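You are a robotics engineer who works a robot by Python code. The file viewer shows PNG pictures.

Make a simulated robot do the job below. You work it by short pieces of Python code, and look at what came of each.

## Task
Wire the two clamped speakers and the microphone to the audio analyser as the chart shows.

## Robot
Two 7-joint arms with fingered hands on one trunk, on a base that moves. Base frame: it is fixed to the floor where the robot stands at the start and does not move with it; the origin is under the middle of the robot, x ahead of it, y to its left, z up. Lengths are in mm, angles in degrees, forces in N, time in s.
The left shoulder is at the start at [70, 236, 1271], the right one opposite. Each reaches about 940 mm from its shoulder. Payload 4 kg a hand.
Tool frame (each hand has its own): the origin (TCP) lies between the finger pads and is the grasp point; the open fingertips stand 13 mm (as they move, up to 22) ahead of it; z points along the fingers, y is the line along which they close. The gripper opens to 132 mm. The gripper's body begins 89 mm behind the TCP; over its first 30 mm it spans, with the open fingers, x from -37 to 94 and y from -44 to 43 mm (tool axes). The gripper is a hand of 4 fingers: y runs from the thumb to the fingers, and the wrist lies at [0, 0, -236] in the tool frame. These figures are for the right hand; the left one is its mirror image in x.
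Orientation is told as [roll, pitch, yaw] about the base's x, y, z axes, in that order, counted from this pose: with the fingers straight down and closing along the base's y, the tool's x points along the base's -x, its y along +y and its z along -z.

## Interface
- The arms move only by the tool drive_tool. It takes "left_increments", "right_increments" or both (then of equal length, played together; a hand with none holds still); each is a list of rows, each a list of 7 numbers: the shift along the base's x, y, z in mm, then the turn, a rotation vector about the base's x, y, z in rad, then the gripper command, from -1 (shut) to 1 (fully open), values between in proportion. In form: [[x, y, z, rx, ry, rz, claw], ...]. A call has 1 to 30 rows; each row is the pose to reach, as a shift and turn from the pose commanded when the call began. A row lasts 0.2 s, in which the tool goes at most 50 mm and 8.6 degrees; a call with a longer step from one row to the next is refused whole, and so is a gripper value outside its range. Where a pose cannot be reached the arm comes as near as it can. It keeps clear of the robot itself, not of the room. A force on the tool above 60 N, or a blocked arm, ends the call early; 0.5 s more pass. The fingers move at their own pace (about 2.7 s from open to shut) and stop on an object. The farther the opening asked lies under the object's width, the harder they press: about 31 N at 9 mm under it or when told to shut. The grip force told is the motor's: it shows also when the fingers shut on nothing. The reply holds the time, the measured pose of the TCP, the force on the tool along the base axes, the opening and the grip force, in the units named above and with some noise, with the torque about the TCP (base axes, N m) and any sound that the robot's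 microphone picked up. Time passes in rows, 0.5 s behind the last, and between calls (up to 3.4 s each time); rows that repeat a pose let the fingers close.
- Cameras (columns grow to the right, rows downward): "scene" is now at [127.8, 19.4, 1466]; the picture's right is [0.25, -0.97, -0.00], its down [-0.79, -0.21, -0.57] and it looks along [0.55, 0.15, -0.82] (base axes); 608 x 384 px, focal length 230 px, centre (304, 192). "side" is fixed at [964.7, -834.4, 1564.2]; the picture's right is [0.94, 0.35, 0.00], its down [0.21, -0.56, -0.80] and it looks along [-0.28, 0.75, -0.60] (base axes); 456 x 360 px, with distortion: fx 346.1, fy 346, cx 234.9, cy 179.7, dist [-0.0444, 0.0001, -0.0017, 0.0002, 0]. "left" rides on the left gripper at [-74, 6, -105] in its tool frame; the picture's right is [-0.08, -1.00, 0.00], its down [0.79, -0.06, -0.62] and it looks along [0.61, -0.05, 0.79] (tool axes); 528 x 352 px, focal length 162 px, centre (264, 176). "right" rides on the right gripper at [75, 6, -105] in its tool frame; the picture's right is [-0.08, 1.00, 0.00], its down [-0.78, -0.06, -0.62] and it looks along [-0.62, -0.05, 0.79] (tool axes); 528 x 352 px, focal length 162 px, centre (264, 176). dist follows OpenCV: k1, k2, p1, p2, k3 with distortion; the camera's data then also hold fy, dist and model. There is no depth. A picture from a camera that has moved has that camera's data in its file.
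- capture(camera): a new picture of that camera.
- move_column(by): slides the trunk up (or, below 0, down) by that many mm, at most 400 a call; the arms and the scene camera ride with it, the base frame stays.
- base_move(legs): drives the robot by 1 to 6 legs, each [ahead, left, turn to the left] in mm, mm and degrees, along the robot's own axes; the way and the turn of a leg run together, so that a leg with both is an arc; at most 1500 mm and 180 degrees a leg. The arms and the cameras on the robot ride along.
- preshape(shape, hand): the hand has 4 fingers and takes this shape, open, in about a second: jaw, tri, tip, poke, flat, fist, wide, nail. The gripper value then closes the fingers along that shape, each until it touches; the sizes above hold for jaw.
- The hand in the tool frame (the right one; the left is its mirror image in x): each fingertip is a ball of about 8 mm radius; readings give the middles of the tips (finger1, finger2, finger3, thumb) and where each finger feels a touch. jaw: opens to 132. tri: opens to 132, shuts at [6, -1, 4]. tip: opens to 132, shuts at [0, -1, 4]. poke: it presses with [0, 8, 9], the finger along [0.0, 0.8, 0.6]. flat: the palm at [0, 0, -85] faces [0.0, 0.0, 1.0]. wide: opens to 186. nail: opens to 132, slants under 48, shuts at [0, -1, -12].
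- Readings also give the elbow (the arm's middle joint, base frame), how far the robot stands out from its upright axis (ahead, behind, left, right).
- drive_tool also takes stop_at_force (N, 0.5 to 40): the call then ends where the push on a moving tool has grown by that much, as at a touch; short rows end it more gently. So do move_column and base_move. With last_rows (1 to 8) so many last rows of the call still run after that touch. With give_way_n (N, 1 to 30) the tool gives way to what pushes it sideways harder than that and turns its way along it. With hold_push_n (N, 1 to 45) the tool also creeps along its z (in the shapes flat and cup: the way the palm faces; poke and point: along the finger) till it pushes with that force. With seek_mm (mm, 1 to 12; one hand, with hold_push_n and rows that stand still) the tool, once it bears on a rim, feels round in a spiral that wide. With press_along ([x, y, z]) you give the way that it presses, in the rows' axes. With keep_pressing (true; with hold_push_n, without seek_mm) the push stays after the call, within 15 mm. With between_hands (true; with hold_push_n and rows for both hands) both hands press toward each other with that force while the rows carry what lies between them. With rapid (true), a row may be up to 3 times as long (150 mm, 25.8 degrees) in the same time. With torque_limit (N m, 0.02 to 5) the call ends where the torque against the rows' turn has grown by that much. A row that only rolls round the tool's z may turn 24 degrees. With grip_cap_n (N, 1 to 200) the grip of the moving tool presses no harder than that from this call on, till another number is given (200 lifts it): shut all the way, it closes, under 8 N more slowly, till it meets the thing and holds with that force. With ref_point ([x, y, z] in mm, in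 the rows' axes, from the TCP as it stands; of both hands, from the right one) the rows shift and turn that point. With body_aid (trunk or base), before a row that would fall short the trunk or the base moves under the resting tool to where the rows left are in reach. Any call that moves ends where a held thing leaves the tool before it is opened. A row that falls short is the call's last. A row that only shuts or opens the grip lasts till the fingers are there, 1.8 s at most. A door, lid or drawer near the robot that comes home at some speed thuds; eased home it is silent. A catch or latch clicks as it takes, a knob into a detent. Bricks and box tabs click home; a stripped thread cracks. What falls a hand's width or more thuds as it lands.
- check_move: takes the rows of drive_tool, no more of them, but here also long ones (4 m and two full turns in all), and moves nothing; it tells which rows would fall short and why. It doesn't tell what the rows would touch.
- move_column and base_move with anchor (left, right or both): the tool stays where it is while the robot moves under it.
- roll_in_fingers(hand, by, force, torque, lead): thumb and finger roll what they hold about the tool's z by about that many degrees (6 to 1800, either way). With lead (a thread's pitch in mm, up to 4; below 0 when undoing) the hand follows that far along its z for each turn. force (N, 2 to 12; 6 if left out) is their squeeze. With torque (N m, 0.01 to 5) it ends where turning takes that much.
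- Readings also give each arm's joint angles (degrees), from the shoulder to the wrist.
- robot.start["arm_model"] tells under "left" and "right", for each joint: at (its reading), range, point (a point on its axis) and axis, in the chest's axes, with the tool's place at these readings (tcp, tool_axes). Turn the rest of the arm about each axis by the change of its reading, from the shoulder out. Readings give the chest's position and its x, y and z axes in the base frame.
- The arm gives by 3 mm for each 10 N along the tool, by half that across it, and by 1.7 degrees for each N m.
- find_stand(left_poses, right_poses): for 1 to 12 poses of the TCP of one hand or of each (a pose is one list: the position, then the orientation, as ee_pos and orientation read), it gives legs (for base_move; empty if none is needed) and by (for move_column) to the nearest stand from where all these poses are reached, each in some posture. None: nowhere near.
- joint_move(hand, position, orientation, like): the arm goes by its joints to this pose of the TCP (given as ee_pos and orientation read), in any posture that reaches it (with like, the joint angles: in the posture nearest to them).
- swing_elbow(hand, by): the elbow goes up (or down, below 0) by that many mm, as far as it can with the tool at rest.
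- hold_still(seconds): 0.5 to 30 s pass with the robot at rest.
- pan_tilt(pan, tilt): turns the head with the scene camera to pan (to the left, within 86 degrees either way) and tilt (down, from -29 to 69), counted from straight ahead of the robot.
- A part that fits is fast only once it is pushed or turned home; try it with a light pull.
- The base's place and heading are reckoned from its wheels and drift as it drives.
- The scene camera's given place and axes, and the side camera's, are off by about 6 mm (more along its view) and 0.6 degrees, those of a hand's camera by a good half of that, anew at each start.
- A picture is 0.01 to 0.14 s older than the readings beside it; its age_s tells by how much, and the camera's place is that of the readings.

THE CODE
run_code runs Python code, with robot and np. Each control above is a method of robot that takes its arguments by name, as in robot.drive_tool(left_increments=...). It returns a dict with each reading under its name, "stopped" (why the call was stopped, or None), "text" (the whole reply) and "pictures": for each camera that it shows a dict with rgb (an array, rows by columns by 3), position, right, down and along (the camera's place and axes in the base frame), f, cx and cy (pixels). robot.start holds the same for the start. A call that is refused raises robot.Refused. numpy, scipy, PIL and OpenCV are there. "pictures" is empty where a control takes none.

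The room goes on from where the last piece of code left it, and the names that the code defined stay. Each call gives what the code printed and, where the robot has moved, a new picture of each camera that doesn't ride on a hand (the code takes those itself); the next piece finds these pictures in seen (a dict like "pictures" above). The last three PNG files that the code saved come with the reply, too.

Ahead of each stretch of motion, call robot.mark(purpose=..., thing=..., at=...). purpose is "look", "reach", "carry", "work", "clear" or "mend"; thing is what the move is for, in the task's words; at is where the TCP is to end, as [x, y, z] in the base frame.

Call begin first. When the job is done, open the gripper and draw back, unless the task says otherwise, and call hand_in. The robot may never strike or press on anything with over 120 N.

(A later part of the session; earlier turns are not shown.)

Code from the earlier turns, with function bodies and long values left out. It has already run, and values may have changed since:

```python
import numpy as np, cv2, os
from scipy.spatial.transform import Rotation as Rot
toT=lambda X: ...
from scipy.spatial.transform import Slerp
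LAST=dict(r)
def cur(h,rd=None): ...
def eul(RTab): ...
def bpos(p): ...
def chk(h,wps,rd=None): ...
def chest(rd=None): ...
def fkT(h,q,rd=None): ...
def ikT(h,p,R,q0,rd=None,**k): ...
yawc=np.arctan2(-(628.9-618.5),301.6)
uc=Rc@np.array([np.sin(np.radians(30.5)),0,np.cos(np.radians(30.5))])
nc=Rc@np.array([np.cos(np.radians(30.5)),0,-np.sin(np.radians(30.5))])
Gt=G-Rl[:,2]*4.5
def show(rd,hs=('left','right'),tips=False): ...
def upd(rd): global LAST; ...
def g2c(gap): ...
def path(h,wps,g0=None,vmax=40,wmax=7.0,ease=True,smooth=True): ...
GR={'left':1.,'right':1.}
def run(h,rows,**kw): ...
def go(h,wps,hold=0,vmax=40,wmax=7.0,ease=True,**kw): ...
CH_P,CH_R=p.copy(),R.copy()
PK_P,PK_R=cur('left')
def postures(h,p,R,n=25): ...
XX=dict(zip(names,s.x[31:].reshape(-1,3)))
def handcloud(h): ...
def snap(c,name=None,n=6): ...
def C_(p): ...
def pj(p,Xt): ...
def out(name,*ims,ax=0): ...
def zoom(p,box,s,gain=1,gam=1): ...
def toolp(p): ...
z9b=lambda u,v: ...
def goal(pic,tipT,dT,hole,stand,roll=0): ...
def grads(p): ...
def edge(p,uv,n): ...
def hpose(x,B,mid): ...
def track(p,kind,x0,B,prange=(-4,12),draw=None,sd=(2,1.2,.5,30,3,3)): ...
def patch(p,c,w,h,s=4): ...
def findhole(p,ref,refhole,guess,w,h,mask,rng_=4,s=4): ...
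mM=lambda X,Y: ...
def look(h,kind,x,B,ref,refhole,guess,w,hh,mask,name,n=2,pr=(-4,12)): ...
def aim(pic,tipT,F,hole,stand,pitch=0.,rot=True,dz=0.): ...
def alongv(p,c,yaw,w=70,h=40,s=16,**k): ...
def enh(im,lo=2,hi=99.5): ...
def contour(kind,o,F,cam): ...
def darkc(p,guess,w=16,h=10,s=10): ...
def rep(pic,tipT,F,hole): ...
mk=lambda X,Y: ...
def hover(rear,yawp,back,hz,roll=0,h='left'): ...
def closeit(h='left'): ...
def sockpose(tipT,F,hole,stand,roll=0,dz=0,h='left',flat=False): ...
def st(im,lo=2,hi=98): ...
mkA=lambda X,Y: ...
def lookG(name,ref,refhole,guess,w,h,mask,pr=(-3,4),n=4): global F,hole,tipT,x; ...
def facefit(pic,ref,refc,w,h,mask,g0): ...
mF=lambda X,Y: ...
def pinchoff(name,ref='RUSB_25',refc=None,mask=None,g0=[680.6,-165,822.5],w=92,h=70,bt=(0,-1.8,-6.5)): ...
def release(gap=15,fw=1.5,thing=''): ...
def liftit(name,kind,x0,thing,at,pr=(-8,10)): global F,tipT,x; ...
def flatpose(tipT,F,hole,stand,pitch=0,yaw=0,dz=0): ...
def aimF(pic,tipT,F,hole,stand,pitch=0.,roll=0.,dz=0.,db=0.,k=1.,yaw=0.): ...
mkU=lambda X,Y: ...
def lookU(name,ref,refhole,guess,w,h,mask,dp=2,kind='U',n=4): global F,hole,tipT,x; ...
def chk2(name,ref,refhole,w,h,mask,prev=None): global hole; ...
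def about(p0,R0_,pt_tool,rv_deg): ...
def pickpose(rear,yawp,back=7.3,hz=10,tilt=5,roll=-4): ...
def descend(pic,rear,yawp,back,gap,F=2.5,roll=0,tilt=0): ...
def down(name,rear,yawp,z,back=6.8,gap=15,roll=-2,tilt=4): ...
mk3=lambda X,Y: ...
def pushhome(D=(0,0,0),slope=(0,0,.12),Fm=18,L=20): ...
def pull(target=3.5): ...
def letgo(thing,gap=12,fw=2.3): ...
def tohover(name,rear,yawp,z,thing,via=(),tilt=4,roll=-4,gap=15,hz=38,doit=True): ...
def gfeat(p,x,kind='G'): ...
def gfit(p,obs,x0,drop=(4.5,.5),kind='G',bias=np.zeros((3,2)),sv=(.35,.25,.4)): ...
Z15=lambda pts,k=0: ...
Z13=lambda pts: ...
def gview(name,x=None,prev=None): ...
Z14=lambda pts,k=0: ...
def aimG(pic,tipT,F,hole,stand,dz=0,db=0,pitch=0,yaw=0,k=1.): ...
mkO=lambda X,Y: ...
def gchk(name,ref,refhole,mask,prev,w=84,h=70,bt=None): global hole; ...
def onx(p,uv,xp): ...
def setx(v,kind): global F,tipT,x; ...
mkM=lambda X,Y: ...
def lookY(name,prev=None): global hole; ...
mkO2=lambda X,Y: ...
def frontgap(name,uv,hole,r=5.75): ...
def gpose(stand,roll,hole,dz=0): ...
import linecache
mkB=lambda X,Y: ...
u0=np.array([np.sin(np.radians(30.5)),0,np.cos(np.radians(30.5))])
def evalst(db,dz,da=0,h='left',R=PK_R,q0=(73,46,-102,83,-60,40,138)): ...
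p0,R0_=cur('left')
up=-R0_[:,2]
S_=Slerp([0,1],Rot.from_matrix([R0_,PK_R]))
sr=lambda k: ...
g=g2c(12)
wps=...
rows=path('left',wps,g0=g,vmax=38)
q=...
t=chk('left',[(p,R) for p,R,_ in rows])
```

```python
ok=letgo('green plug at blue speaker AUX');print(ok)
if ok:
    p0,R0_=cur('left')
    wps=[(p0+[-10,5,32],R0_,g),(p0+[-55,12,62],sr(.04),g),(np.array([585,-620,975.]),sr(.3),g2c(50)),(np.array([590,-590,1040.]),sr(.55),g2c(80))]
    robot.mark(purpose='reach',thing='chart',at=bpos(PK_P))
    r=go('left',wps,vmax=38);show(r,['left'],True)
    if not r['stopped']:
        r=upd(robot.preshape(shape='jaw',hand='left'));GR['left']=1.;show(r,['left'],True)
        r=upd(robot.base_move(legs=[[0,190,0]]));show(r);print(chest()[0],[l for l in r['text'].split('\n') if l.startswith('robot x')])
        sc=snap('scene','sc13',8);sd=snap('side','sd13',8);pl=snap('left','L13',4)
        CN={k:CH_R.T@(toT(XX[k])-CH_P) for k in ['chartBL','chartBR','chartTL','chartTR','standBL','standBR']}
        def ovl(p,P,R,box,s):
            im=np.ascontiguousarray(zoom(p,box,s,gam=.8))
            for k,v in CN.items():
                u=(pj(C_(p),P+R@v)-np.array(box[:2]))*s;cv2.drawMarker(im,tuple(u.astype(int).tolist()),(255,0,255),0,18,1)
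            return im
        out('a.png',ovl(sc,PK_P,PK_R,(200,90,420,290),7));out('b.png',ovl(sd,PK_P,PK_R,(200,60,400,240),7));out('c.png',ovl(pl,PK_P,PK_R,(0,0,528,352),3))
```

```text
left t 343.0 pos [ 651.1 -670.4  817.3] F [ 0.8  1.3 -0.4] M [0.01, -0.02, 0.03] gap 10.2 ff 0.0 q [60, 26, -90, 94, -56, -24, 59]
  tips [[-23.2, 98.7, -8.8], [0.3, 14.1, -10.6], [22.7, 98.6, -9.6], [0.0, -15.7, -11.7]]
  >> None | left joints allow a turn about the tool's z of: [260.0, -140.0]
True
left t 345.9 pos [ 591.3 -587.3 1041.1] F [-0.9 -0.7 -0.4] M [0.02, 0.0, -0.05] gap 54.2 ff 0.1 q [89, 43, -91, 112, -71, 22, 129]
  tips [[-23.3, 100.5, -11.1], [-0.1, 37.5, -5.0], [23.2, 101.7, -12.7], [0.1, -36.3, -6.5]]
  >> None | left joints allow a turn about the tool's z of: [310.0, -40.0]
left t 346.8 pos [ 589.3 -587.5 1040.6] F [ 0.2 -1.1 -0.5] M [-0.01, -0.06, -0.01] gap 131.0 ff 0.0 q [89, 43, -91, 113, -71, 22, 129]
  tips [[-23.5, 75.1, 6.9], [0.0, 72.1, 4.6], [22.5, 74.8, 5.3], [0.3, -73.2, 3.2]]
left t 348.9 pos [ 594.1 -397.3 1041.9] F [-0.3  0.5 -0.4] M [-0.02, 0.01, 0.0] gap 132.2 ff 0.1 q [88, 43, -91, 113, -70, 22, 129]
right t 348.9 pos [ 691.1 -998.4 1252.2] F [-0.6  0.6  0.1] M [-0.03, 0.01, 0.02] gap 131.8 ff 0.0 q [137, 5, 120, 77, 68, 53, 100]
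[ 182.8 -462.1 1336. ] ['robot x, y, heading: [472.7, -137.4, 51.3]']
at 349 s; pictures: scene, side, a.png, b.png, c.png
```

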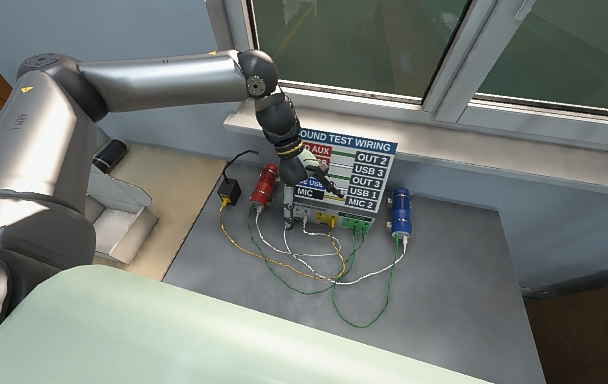

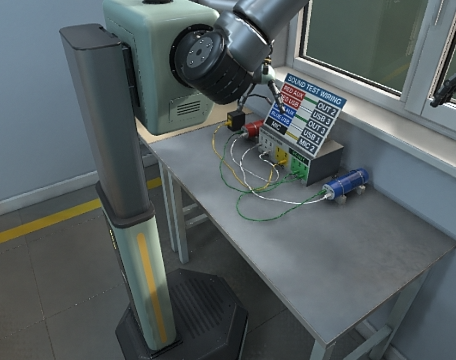

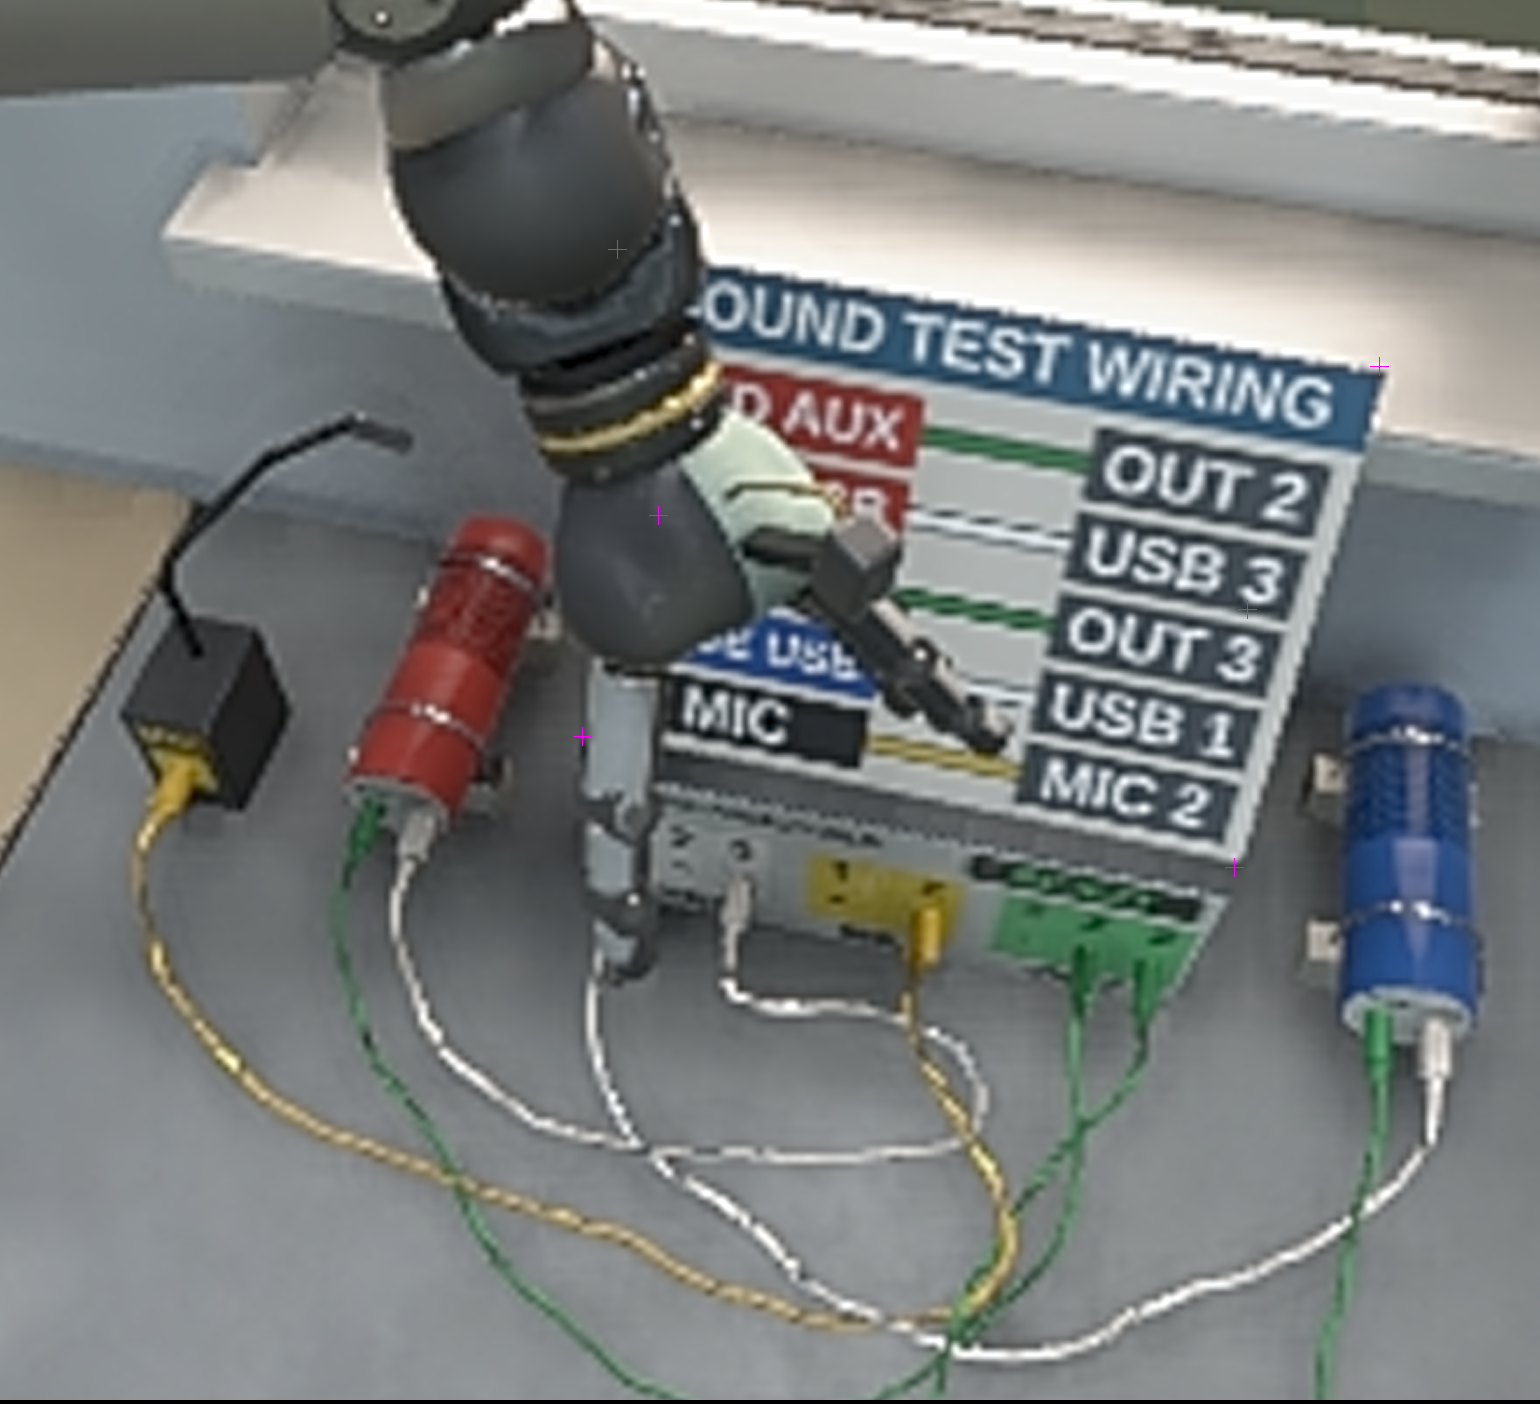

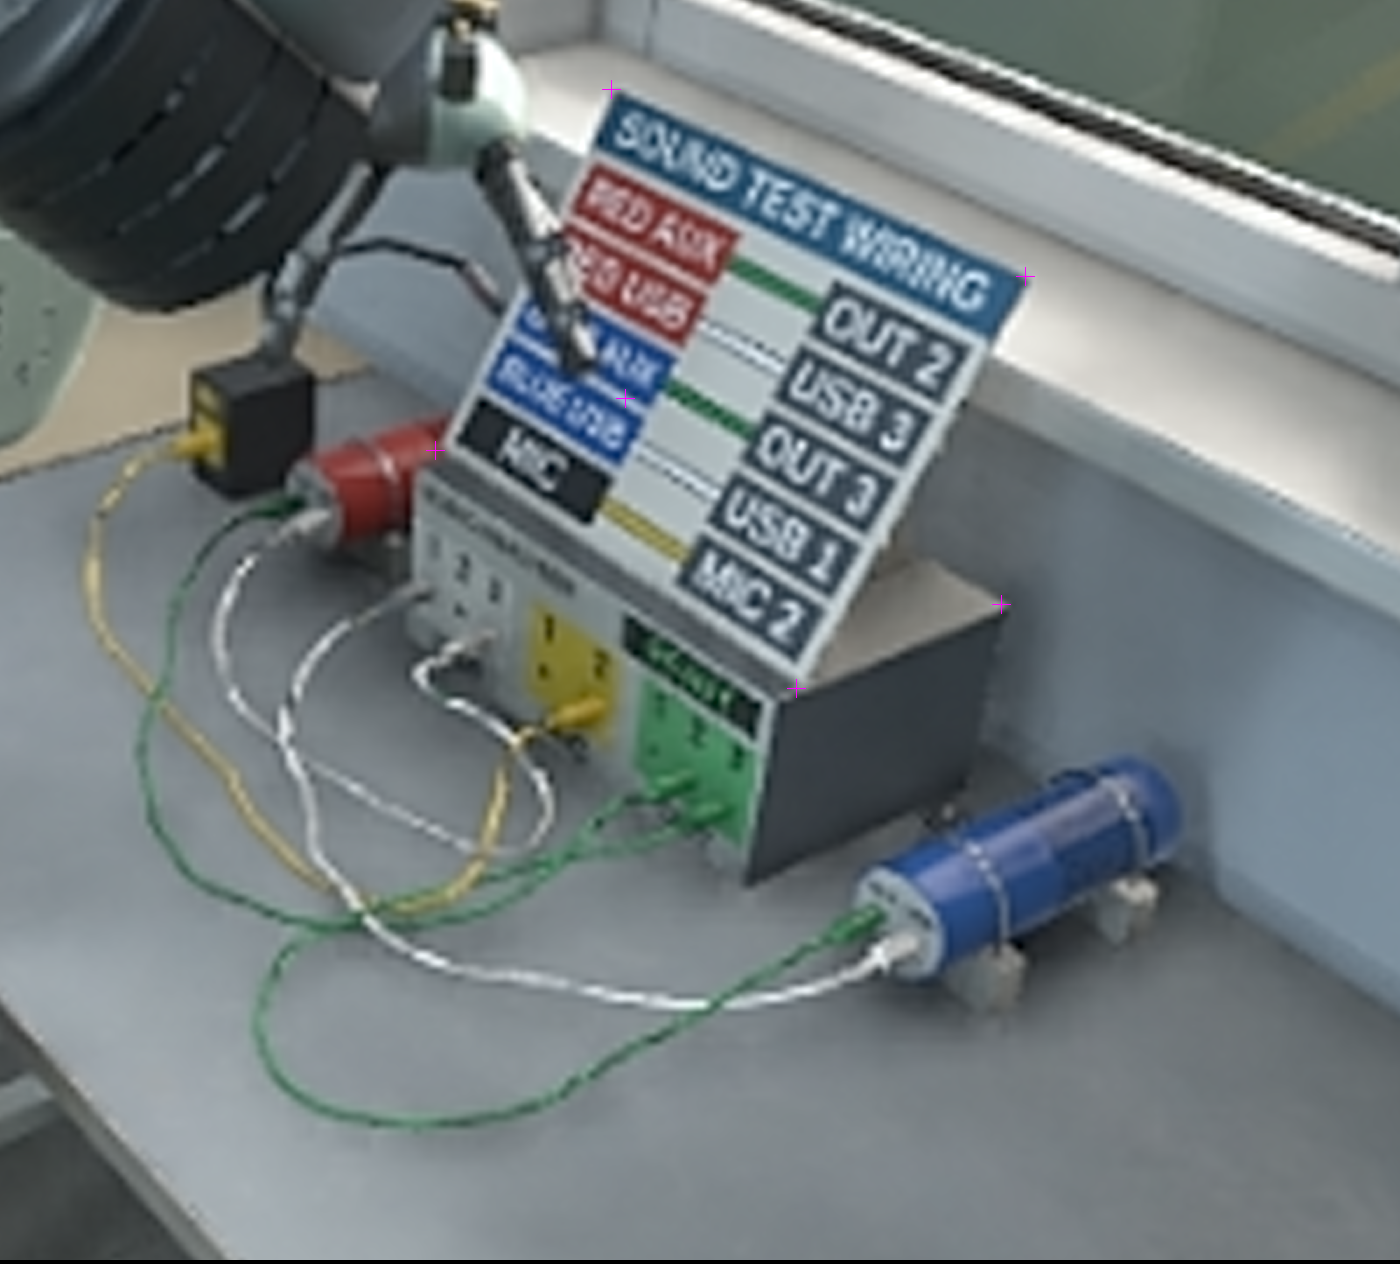

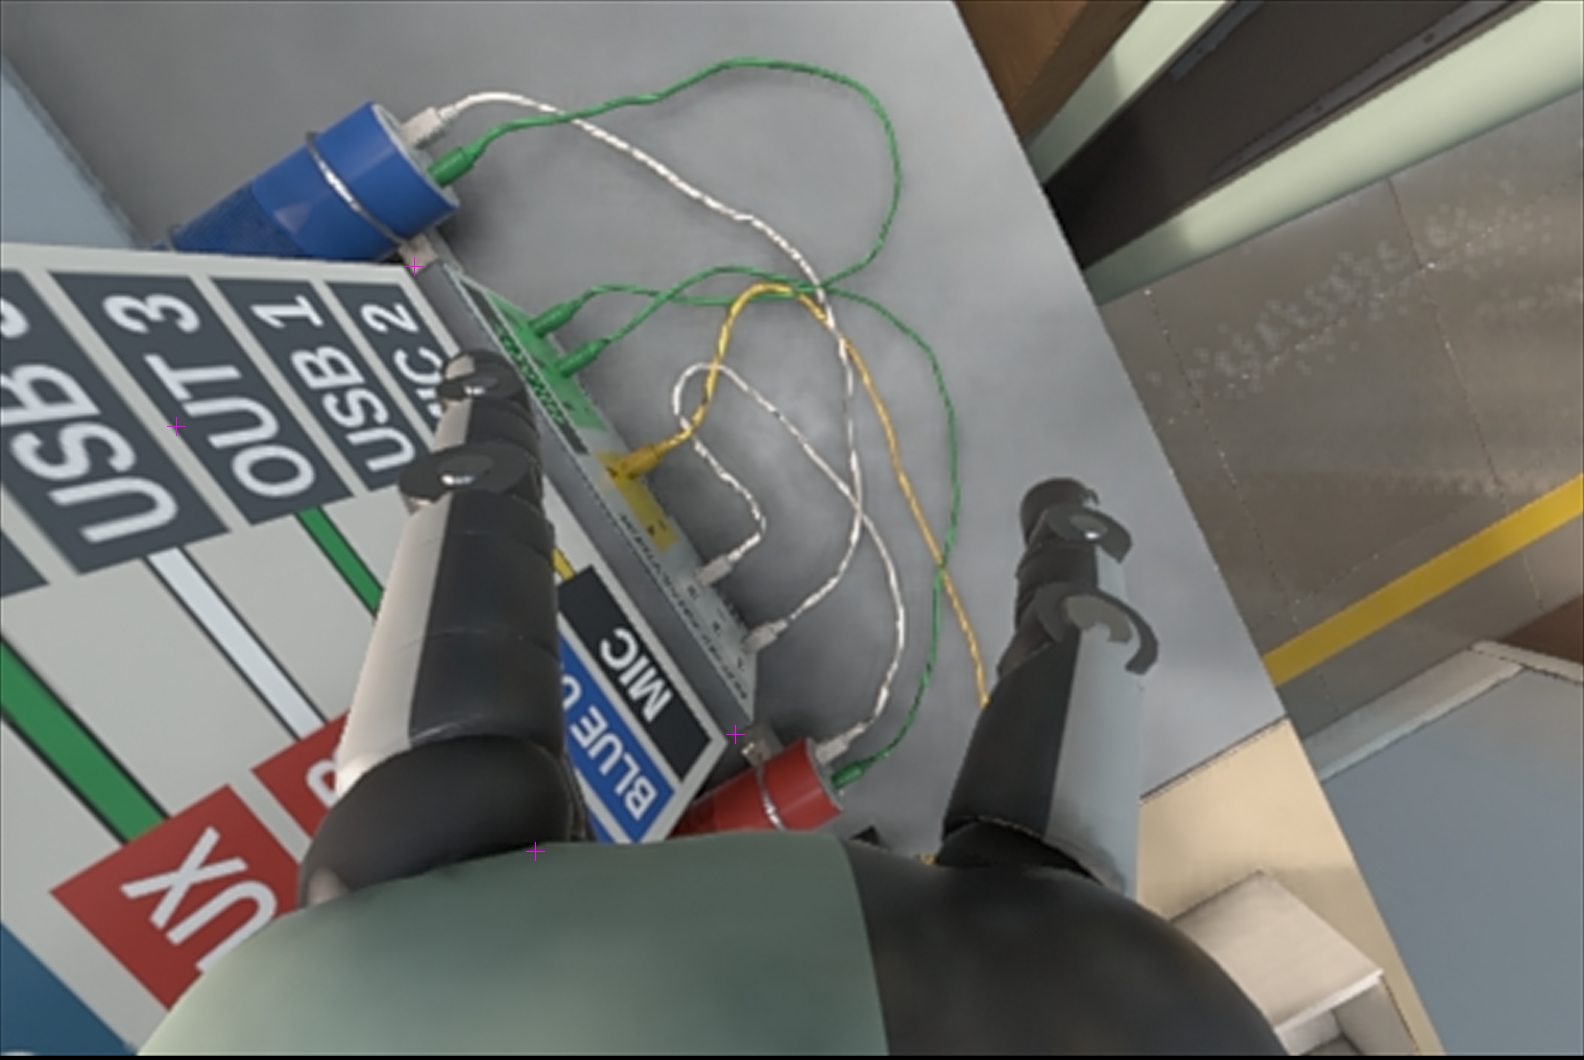

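```python
n0=np.array([np.cos(np.radians(30.5)),0,-np.sin(np.radians(30.5))])
TOP=PK_P+PK_R@((CN['chartTL']+CN['chartTR'])/2);print(TOP)
wps=[(np.array([655,-370,1135.]),Slerp([0,1],Rot.from_matrix([cur('left')[1],PK_R]))([.6]).as_matrix()[0],g2c(80)),(PK_P+[-30,45,105],PK_R,g2c(48)),(PK_P+[26,36,62],PK_R,g2c(44)),(PK_P,PK_R,g2c(40))]
rows=path('left',wps,vmax=26)
q=np.array(LAST['left_joint angles']);gap=132
for i,(p,R,g_) in enumerate(rows):
    q,e,m=ikT('left',p,R,q,it=10,k=.3);gap=max((g_+1)*66,gap-9.5)
    Tp=np.array([[xx,gap/2+8,5] for xx in(-23,0,23)]+[[0,-gap/2-10,4]])@R.T+p
    print(p,q.round(),round(e,1),round(m,1),round(gap),'n',((Tp-TOP)@n0).round(),'u',((Tp-TOP)@u0).round(),'wrist',fkT('left',q)[2][5].round())
HP=CH_P+[-34,0,7]
t=chk('left',[(p,R) for p,R,_ in rows]+[(PK_P+[-8,0,25],PK_R),(PK_P+[-200,60,28],PK_R),(HP+[-35,0,60],PK_R),(HP,PK_R),(HP+[22,30,60],PK_R)]);print(t.split('\nleft fingertips')[0])
```

```text
[ 807.  -429.5 1092.9]
[ 598.5 -395.4 1048.6] [ 93.  43. -95. 112. -68.  25. 131.] 0.0 16.4 128 n [-119. -104.  -89. -210.] u [-115. -120. -124. -177.] wrist [ 670. -298. 1252.]
[ 610.5 -390.  1067. ] [ 96.  43. -97. 109. -67.  31. 134.] 0.0 17.1 119 n [-116. -102.  -89. -210.] u [ -95. -102. -108. -151.] wrist [ 688. -287. 1265.]
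[ 623.7 -384.1 1087.1] [ 99.  43. -99. 105. -67.  37. 138.] 0.0 17.1 109 n [-113. -101.  -89. -209.] u [ -74.  -82.  -90. -123.] wrist [ 706. -274. 1279.]
[ 636.8 -378.2 1107.2] [ 101.   43. -100.  101.  -67.   42.  141.] 0.0 16.5 100 n [-112. -102.  -92. -207.] u [-53. -62. -72. -94.] wrist [ 724. -261. 1293.]
[ 650.8 -373.  1126.4] [ 103.   43. -101.   97.  -68.   46.  144.] 0.0 15.8 90 n [-109. -102.  -94. -203.] u [-32. -43. -54. -66.] wrist [ 741. -248. 1306.]
[ 669.3 -372.1 1140.3] [ 104.   41. -102.   92.  -69.   51.  146.] 0.0 15.0 81 n [-102.  -96.  -90. -191.] u [-12. -25. -37. -41.] wrist [ 762. -241. 1314.]
[ 691.9 -374.8 1149.7] [ 105.   37. -104.   85.  -70.   55.  146.] 0.0 14.2 71 n [ -90.  -85.  -81. -173.] u [  5.  -8. -20. -19.] wrist [ 785. -239. 1319.]
[ 714.7 -377.8 1158.9] [ 106.   34. -107.   78.  -71.   59.  146.] 0.0 13.4 63 n [ -77.  -74.  -71. -154.] u [23. 10. -4.  3.] wrist [ 808. -237. 1324.]
[ 737.5 -380.8 1168. ] [ 107.   29. -111.   70.  -71.   64.  145.] 0.0 12.5 56 n [ -64.  -62.  -60. -136.] u [41. 27. 13. 24.] wrist [ 831. -235. 1329.]
[ 759.9 -383.8 1174.3] [ 108.   24. -116.   61.  -72.   71.  145.] 0.0 12.2 50 n [ -49.  -49.  -49. -117.] u [57. 43. 28. 43.] wrist [ 853. -233. 1331.]
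[ 780.6 -386.9 1168.7] [ 108.   18. -123.   53.  -70.   79.  143.] 0.0 14.2 47 n [-30. -30. -30. -95.] u [63. 48. 33. 49.] wrist [ 874. -235. 1324.]
[ 800.1 -390.  1154.1] [ 106.   13. -130.   45.  -64.   85.  144.] 0.0 17.0 46 n [ -6.  -6.  -6. -70.] u [60. 45. 30. 46.] wrist [ 893. -238. 1309.]
[ 815.1 -394.5 1138.4] [ 103.   10. -134.   39.  -58.   89.  147.] 0.0 13.0 44 n [ 14.  14.  14. -48.] u [54. 39. 24. 40.] wrist [ 908. -242. 1293.]
[ 815.8 -403.4 1119.9] [ 101.    9. -133.   37.  -58.   88.  147.] 0.0 14.1 43 n [ 23.  23.  23. -38.] u [38. 24.  9. 25.] wrist [ 909. -251. 1275.]
[ 807.3 -415.1 1099.8] [  99.    9. -128.   38.  -62.   83.  144.] 0.0 18.5 42 n [ 26.  26.  25. -34.] u [ 17.   2. -13.   3.] wrist [ 901. -263. 1255.]
[ 799.6 -425.8 1081.4] [  97.    9. -124.   39.  -65.   78.  142.] 0.0 18.8 40 n [ 28.  28.  28. -31.] u [ -3. -18. -33. -17.] wrist [ 893. -274. 1236.]
[ 796.8 -429.7 1074.7] [  96.   10. -122.   39.  -66.   76.  141.] 0.0 17.8 40 n [ 28.  28.  28. -30.] u [-10. -25. -40. -24.] wrist [ 890. -277. 1230.]
every row is in reach
at 349 s; pictures: scene, side
```

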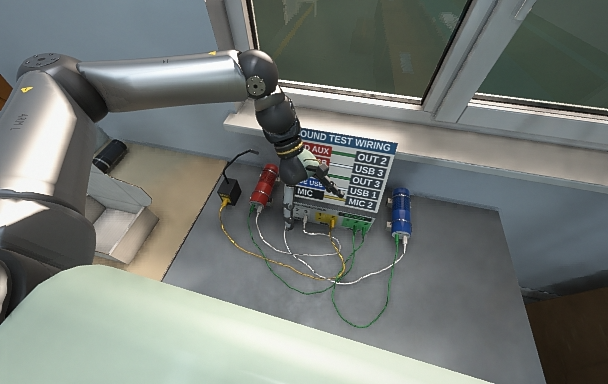

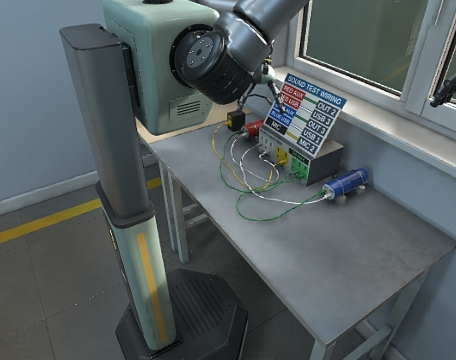

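```python
robot.mark(purpose='reach',thing='chart',at=bpos(PK_P))
r=run('left',rows,grip_cap_n=200);show(r,['left'],True);print('elbow',toT(np.array(r['left_elbow'])))
pl=snap('left','L14',4);sd=snap('side','sd14',4)
out('c.png',ovl(pl,PK_P,PK_R,(0,0,528,352),3));out('b.png',ovl(sd,PK_P,PK_R,(230,20,400,190),7))
```

```text
left t 353.2 pos [ 799.2 -431.8 1075.7] F [0.2 0.5 0. ] M [-0.03, -0.01, -0.01] gap 41.8 ff 0.0 q [97, 10, -121, 41, -66, 75, 142]
  tips [[-22.9, 29.1, 4.9], [0.1, 27.6, 4.6], [23.0, 29.0, 5.1], [0.1, -30.1, 3.0]]
  >> None | left joints allow a turn about the tool's z of: [360.0, -50.0]
elbow [ 600.4 -200.4 1359.2]
at 353 s; pictures: scene, side, c.png, b.png
```

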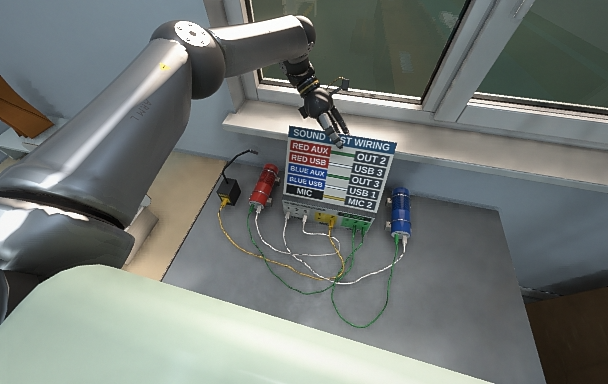

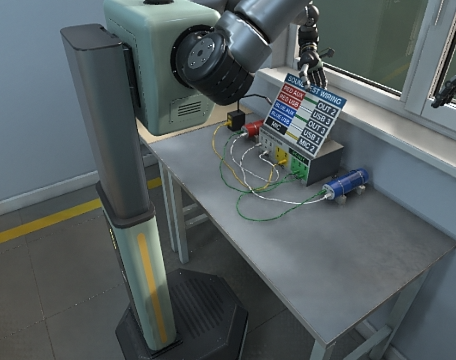

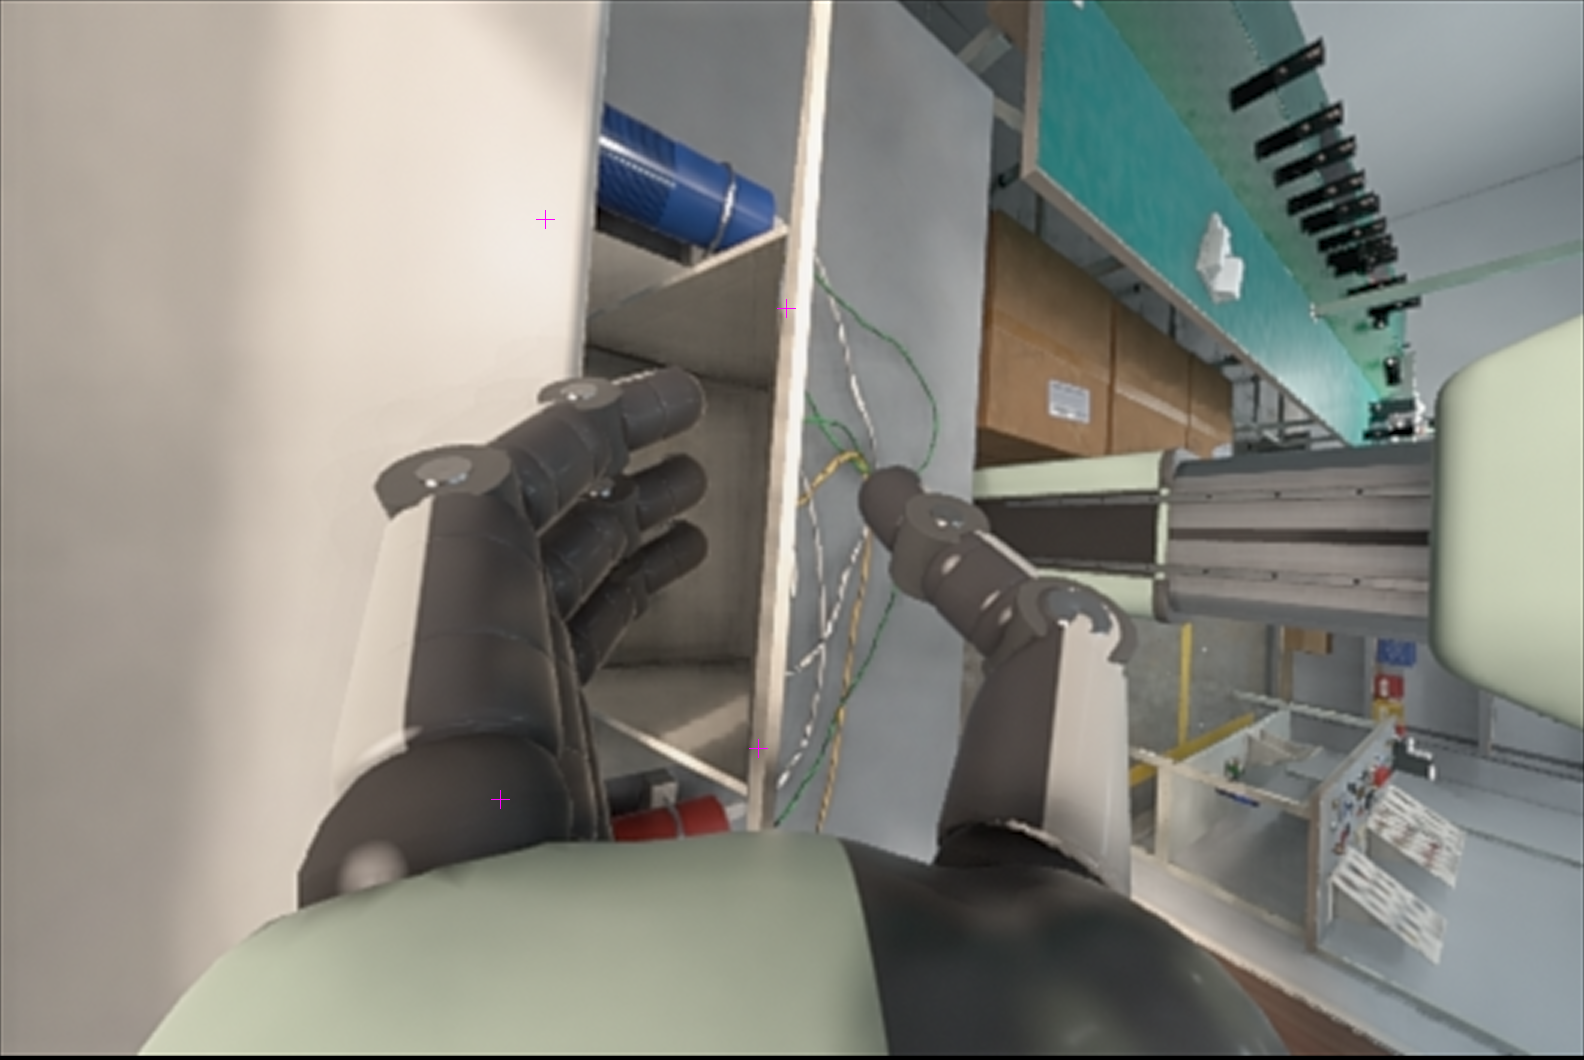

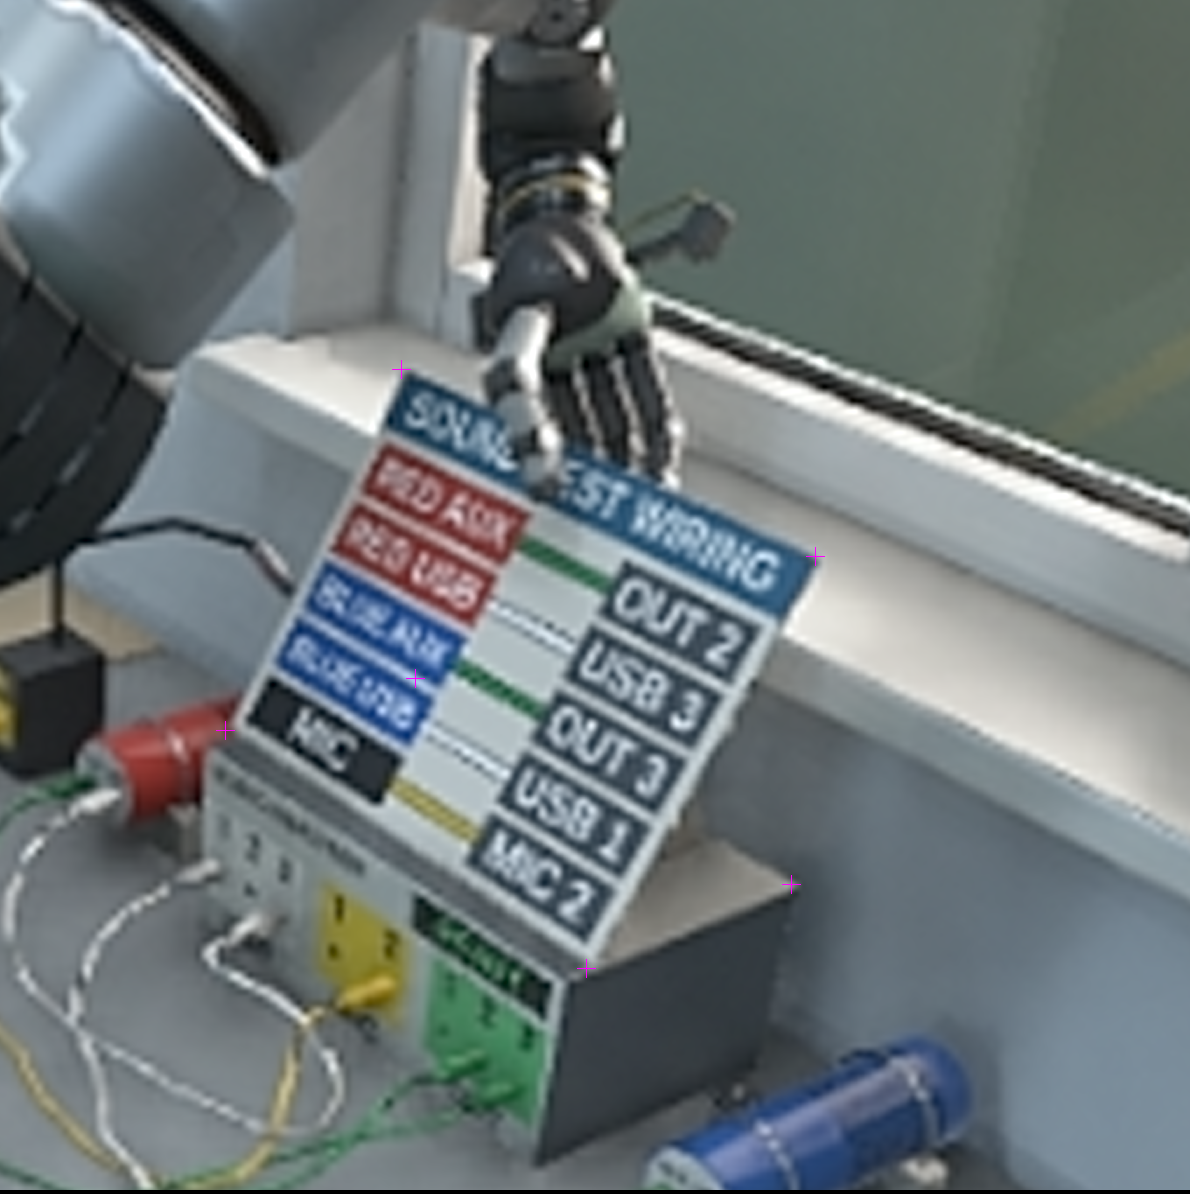

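```python
p,R=cur('left')
r=run('left',[(p,R,-1)]*2);show(r,['left'],True)
if r['left_finger_force']>10 and r['left_finger_gap']<8:
    p,R=cur('left');dH=CH_P-PK_P
    HP=p+dH+[-34,0,7];GP,GR_=p.copy(),R.copy()
    robot.mark(purpose='carry',thing='chart back to its place',at=bpos(HP))
    wps=[(p+[-10,0,26],R,-1),(p+[-120,40,29],R,-1),(p+[-205,125,24],R,-1),(HP+[-36,-12,85],R,-1),(HP+[-27,0,38],R,-1)]
    t=chk('left',[(w[0],w[1]) for w in wps]+[(HP-[0,0,8],R)]);print(t.split('\nleft fingertips')[0])
    if t.startswith('every'):
        r=go('left',wps,vmax=24,hold=2);show(r,['left'],True);print('elbow',toT(np.array(r['left_elbow'])))
        pl=snap('left','L15',4);sd=snap('side','sd15',6);sc=snap('scene','sc15',6)
        pt,Rt=toolp(pl);print(pt)
        out('c.png',ovl(pl,pt,Rt,(0,0,528,352),3));out('b.png',ovl(sd,pt,Rt,(180,60,380,240),7));out('a.png',ovl(sc,pt,Rt,(180,130,400,330),7))
```

```text
left t 356.0 pos [ 799.2 -432.  1075.3] F [-0.1  0.  -0.3] M [0.04, -0.08, 0.0] gap 2.4 ff 30.7 q [97, 10, -121, 41, -66, 75, 142]
  tips [[-22.4, 5.8, 3.1], [0.1, 7.9, 4.0], [23.0, 6.5, 4.8], [0.4, -7.7, 2.1]]
  >> None | left_mean force: [0.09, 0.01, -0.14] | left_touch: [[-22.9, 0.7, 3.4], [0.8, 1.5, 3.9], [22.6, 1.0, 4.4], [0.4, -1.6, 2.0]] | right_mean force: [0.18, -0.04, -0.01] | left joints allow a turn about the tool's z of: [360.0, -50.0]
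every row is in reach
left t 361.1 pos [ 550.9 -228.1  999.2] F [ 0.1  0.2 -1.5] M [-0.0, -0.01, 0.01] gap 1.9 ff 30.8 q [81, 69, -98, 105, -70, 41, 140]
  tips [[-22.4, 5.8, 3.1], [0.4, 5.9, 4.3], [22.6, 6.1, 4.9], [0.4, -7.7, 2.1]]
  >> None | left_mean force: [-0.17, -0.25, -1.64] | left_touch: [[-22.2, 0.5, 4.2], [0.7, 0.5, 4.3], [22.3, 1.1, 4.6], [-0.2, -2.3, 1.8]] | right_mean force: [0.04, -0.08, 0.0] | left joints allow a turn about the tool's z of: [320.0, -30.0]
elbow [ 410.9   79.5 1311.8]
[ 551.4 -228.1  999.4]
at 361 s; pictures: scene, side, c.png, b.png, a.png
```

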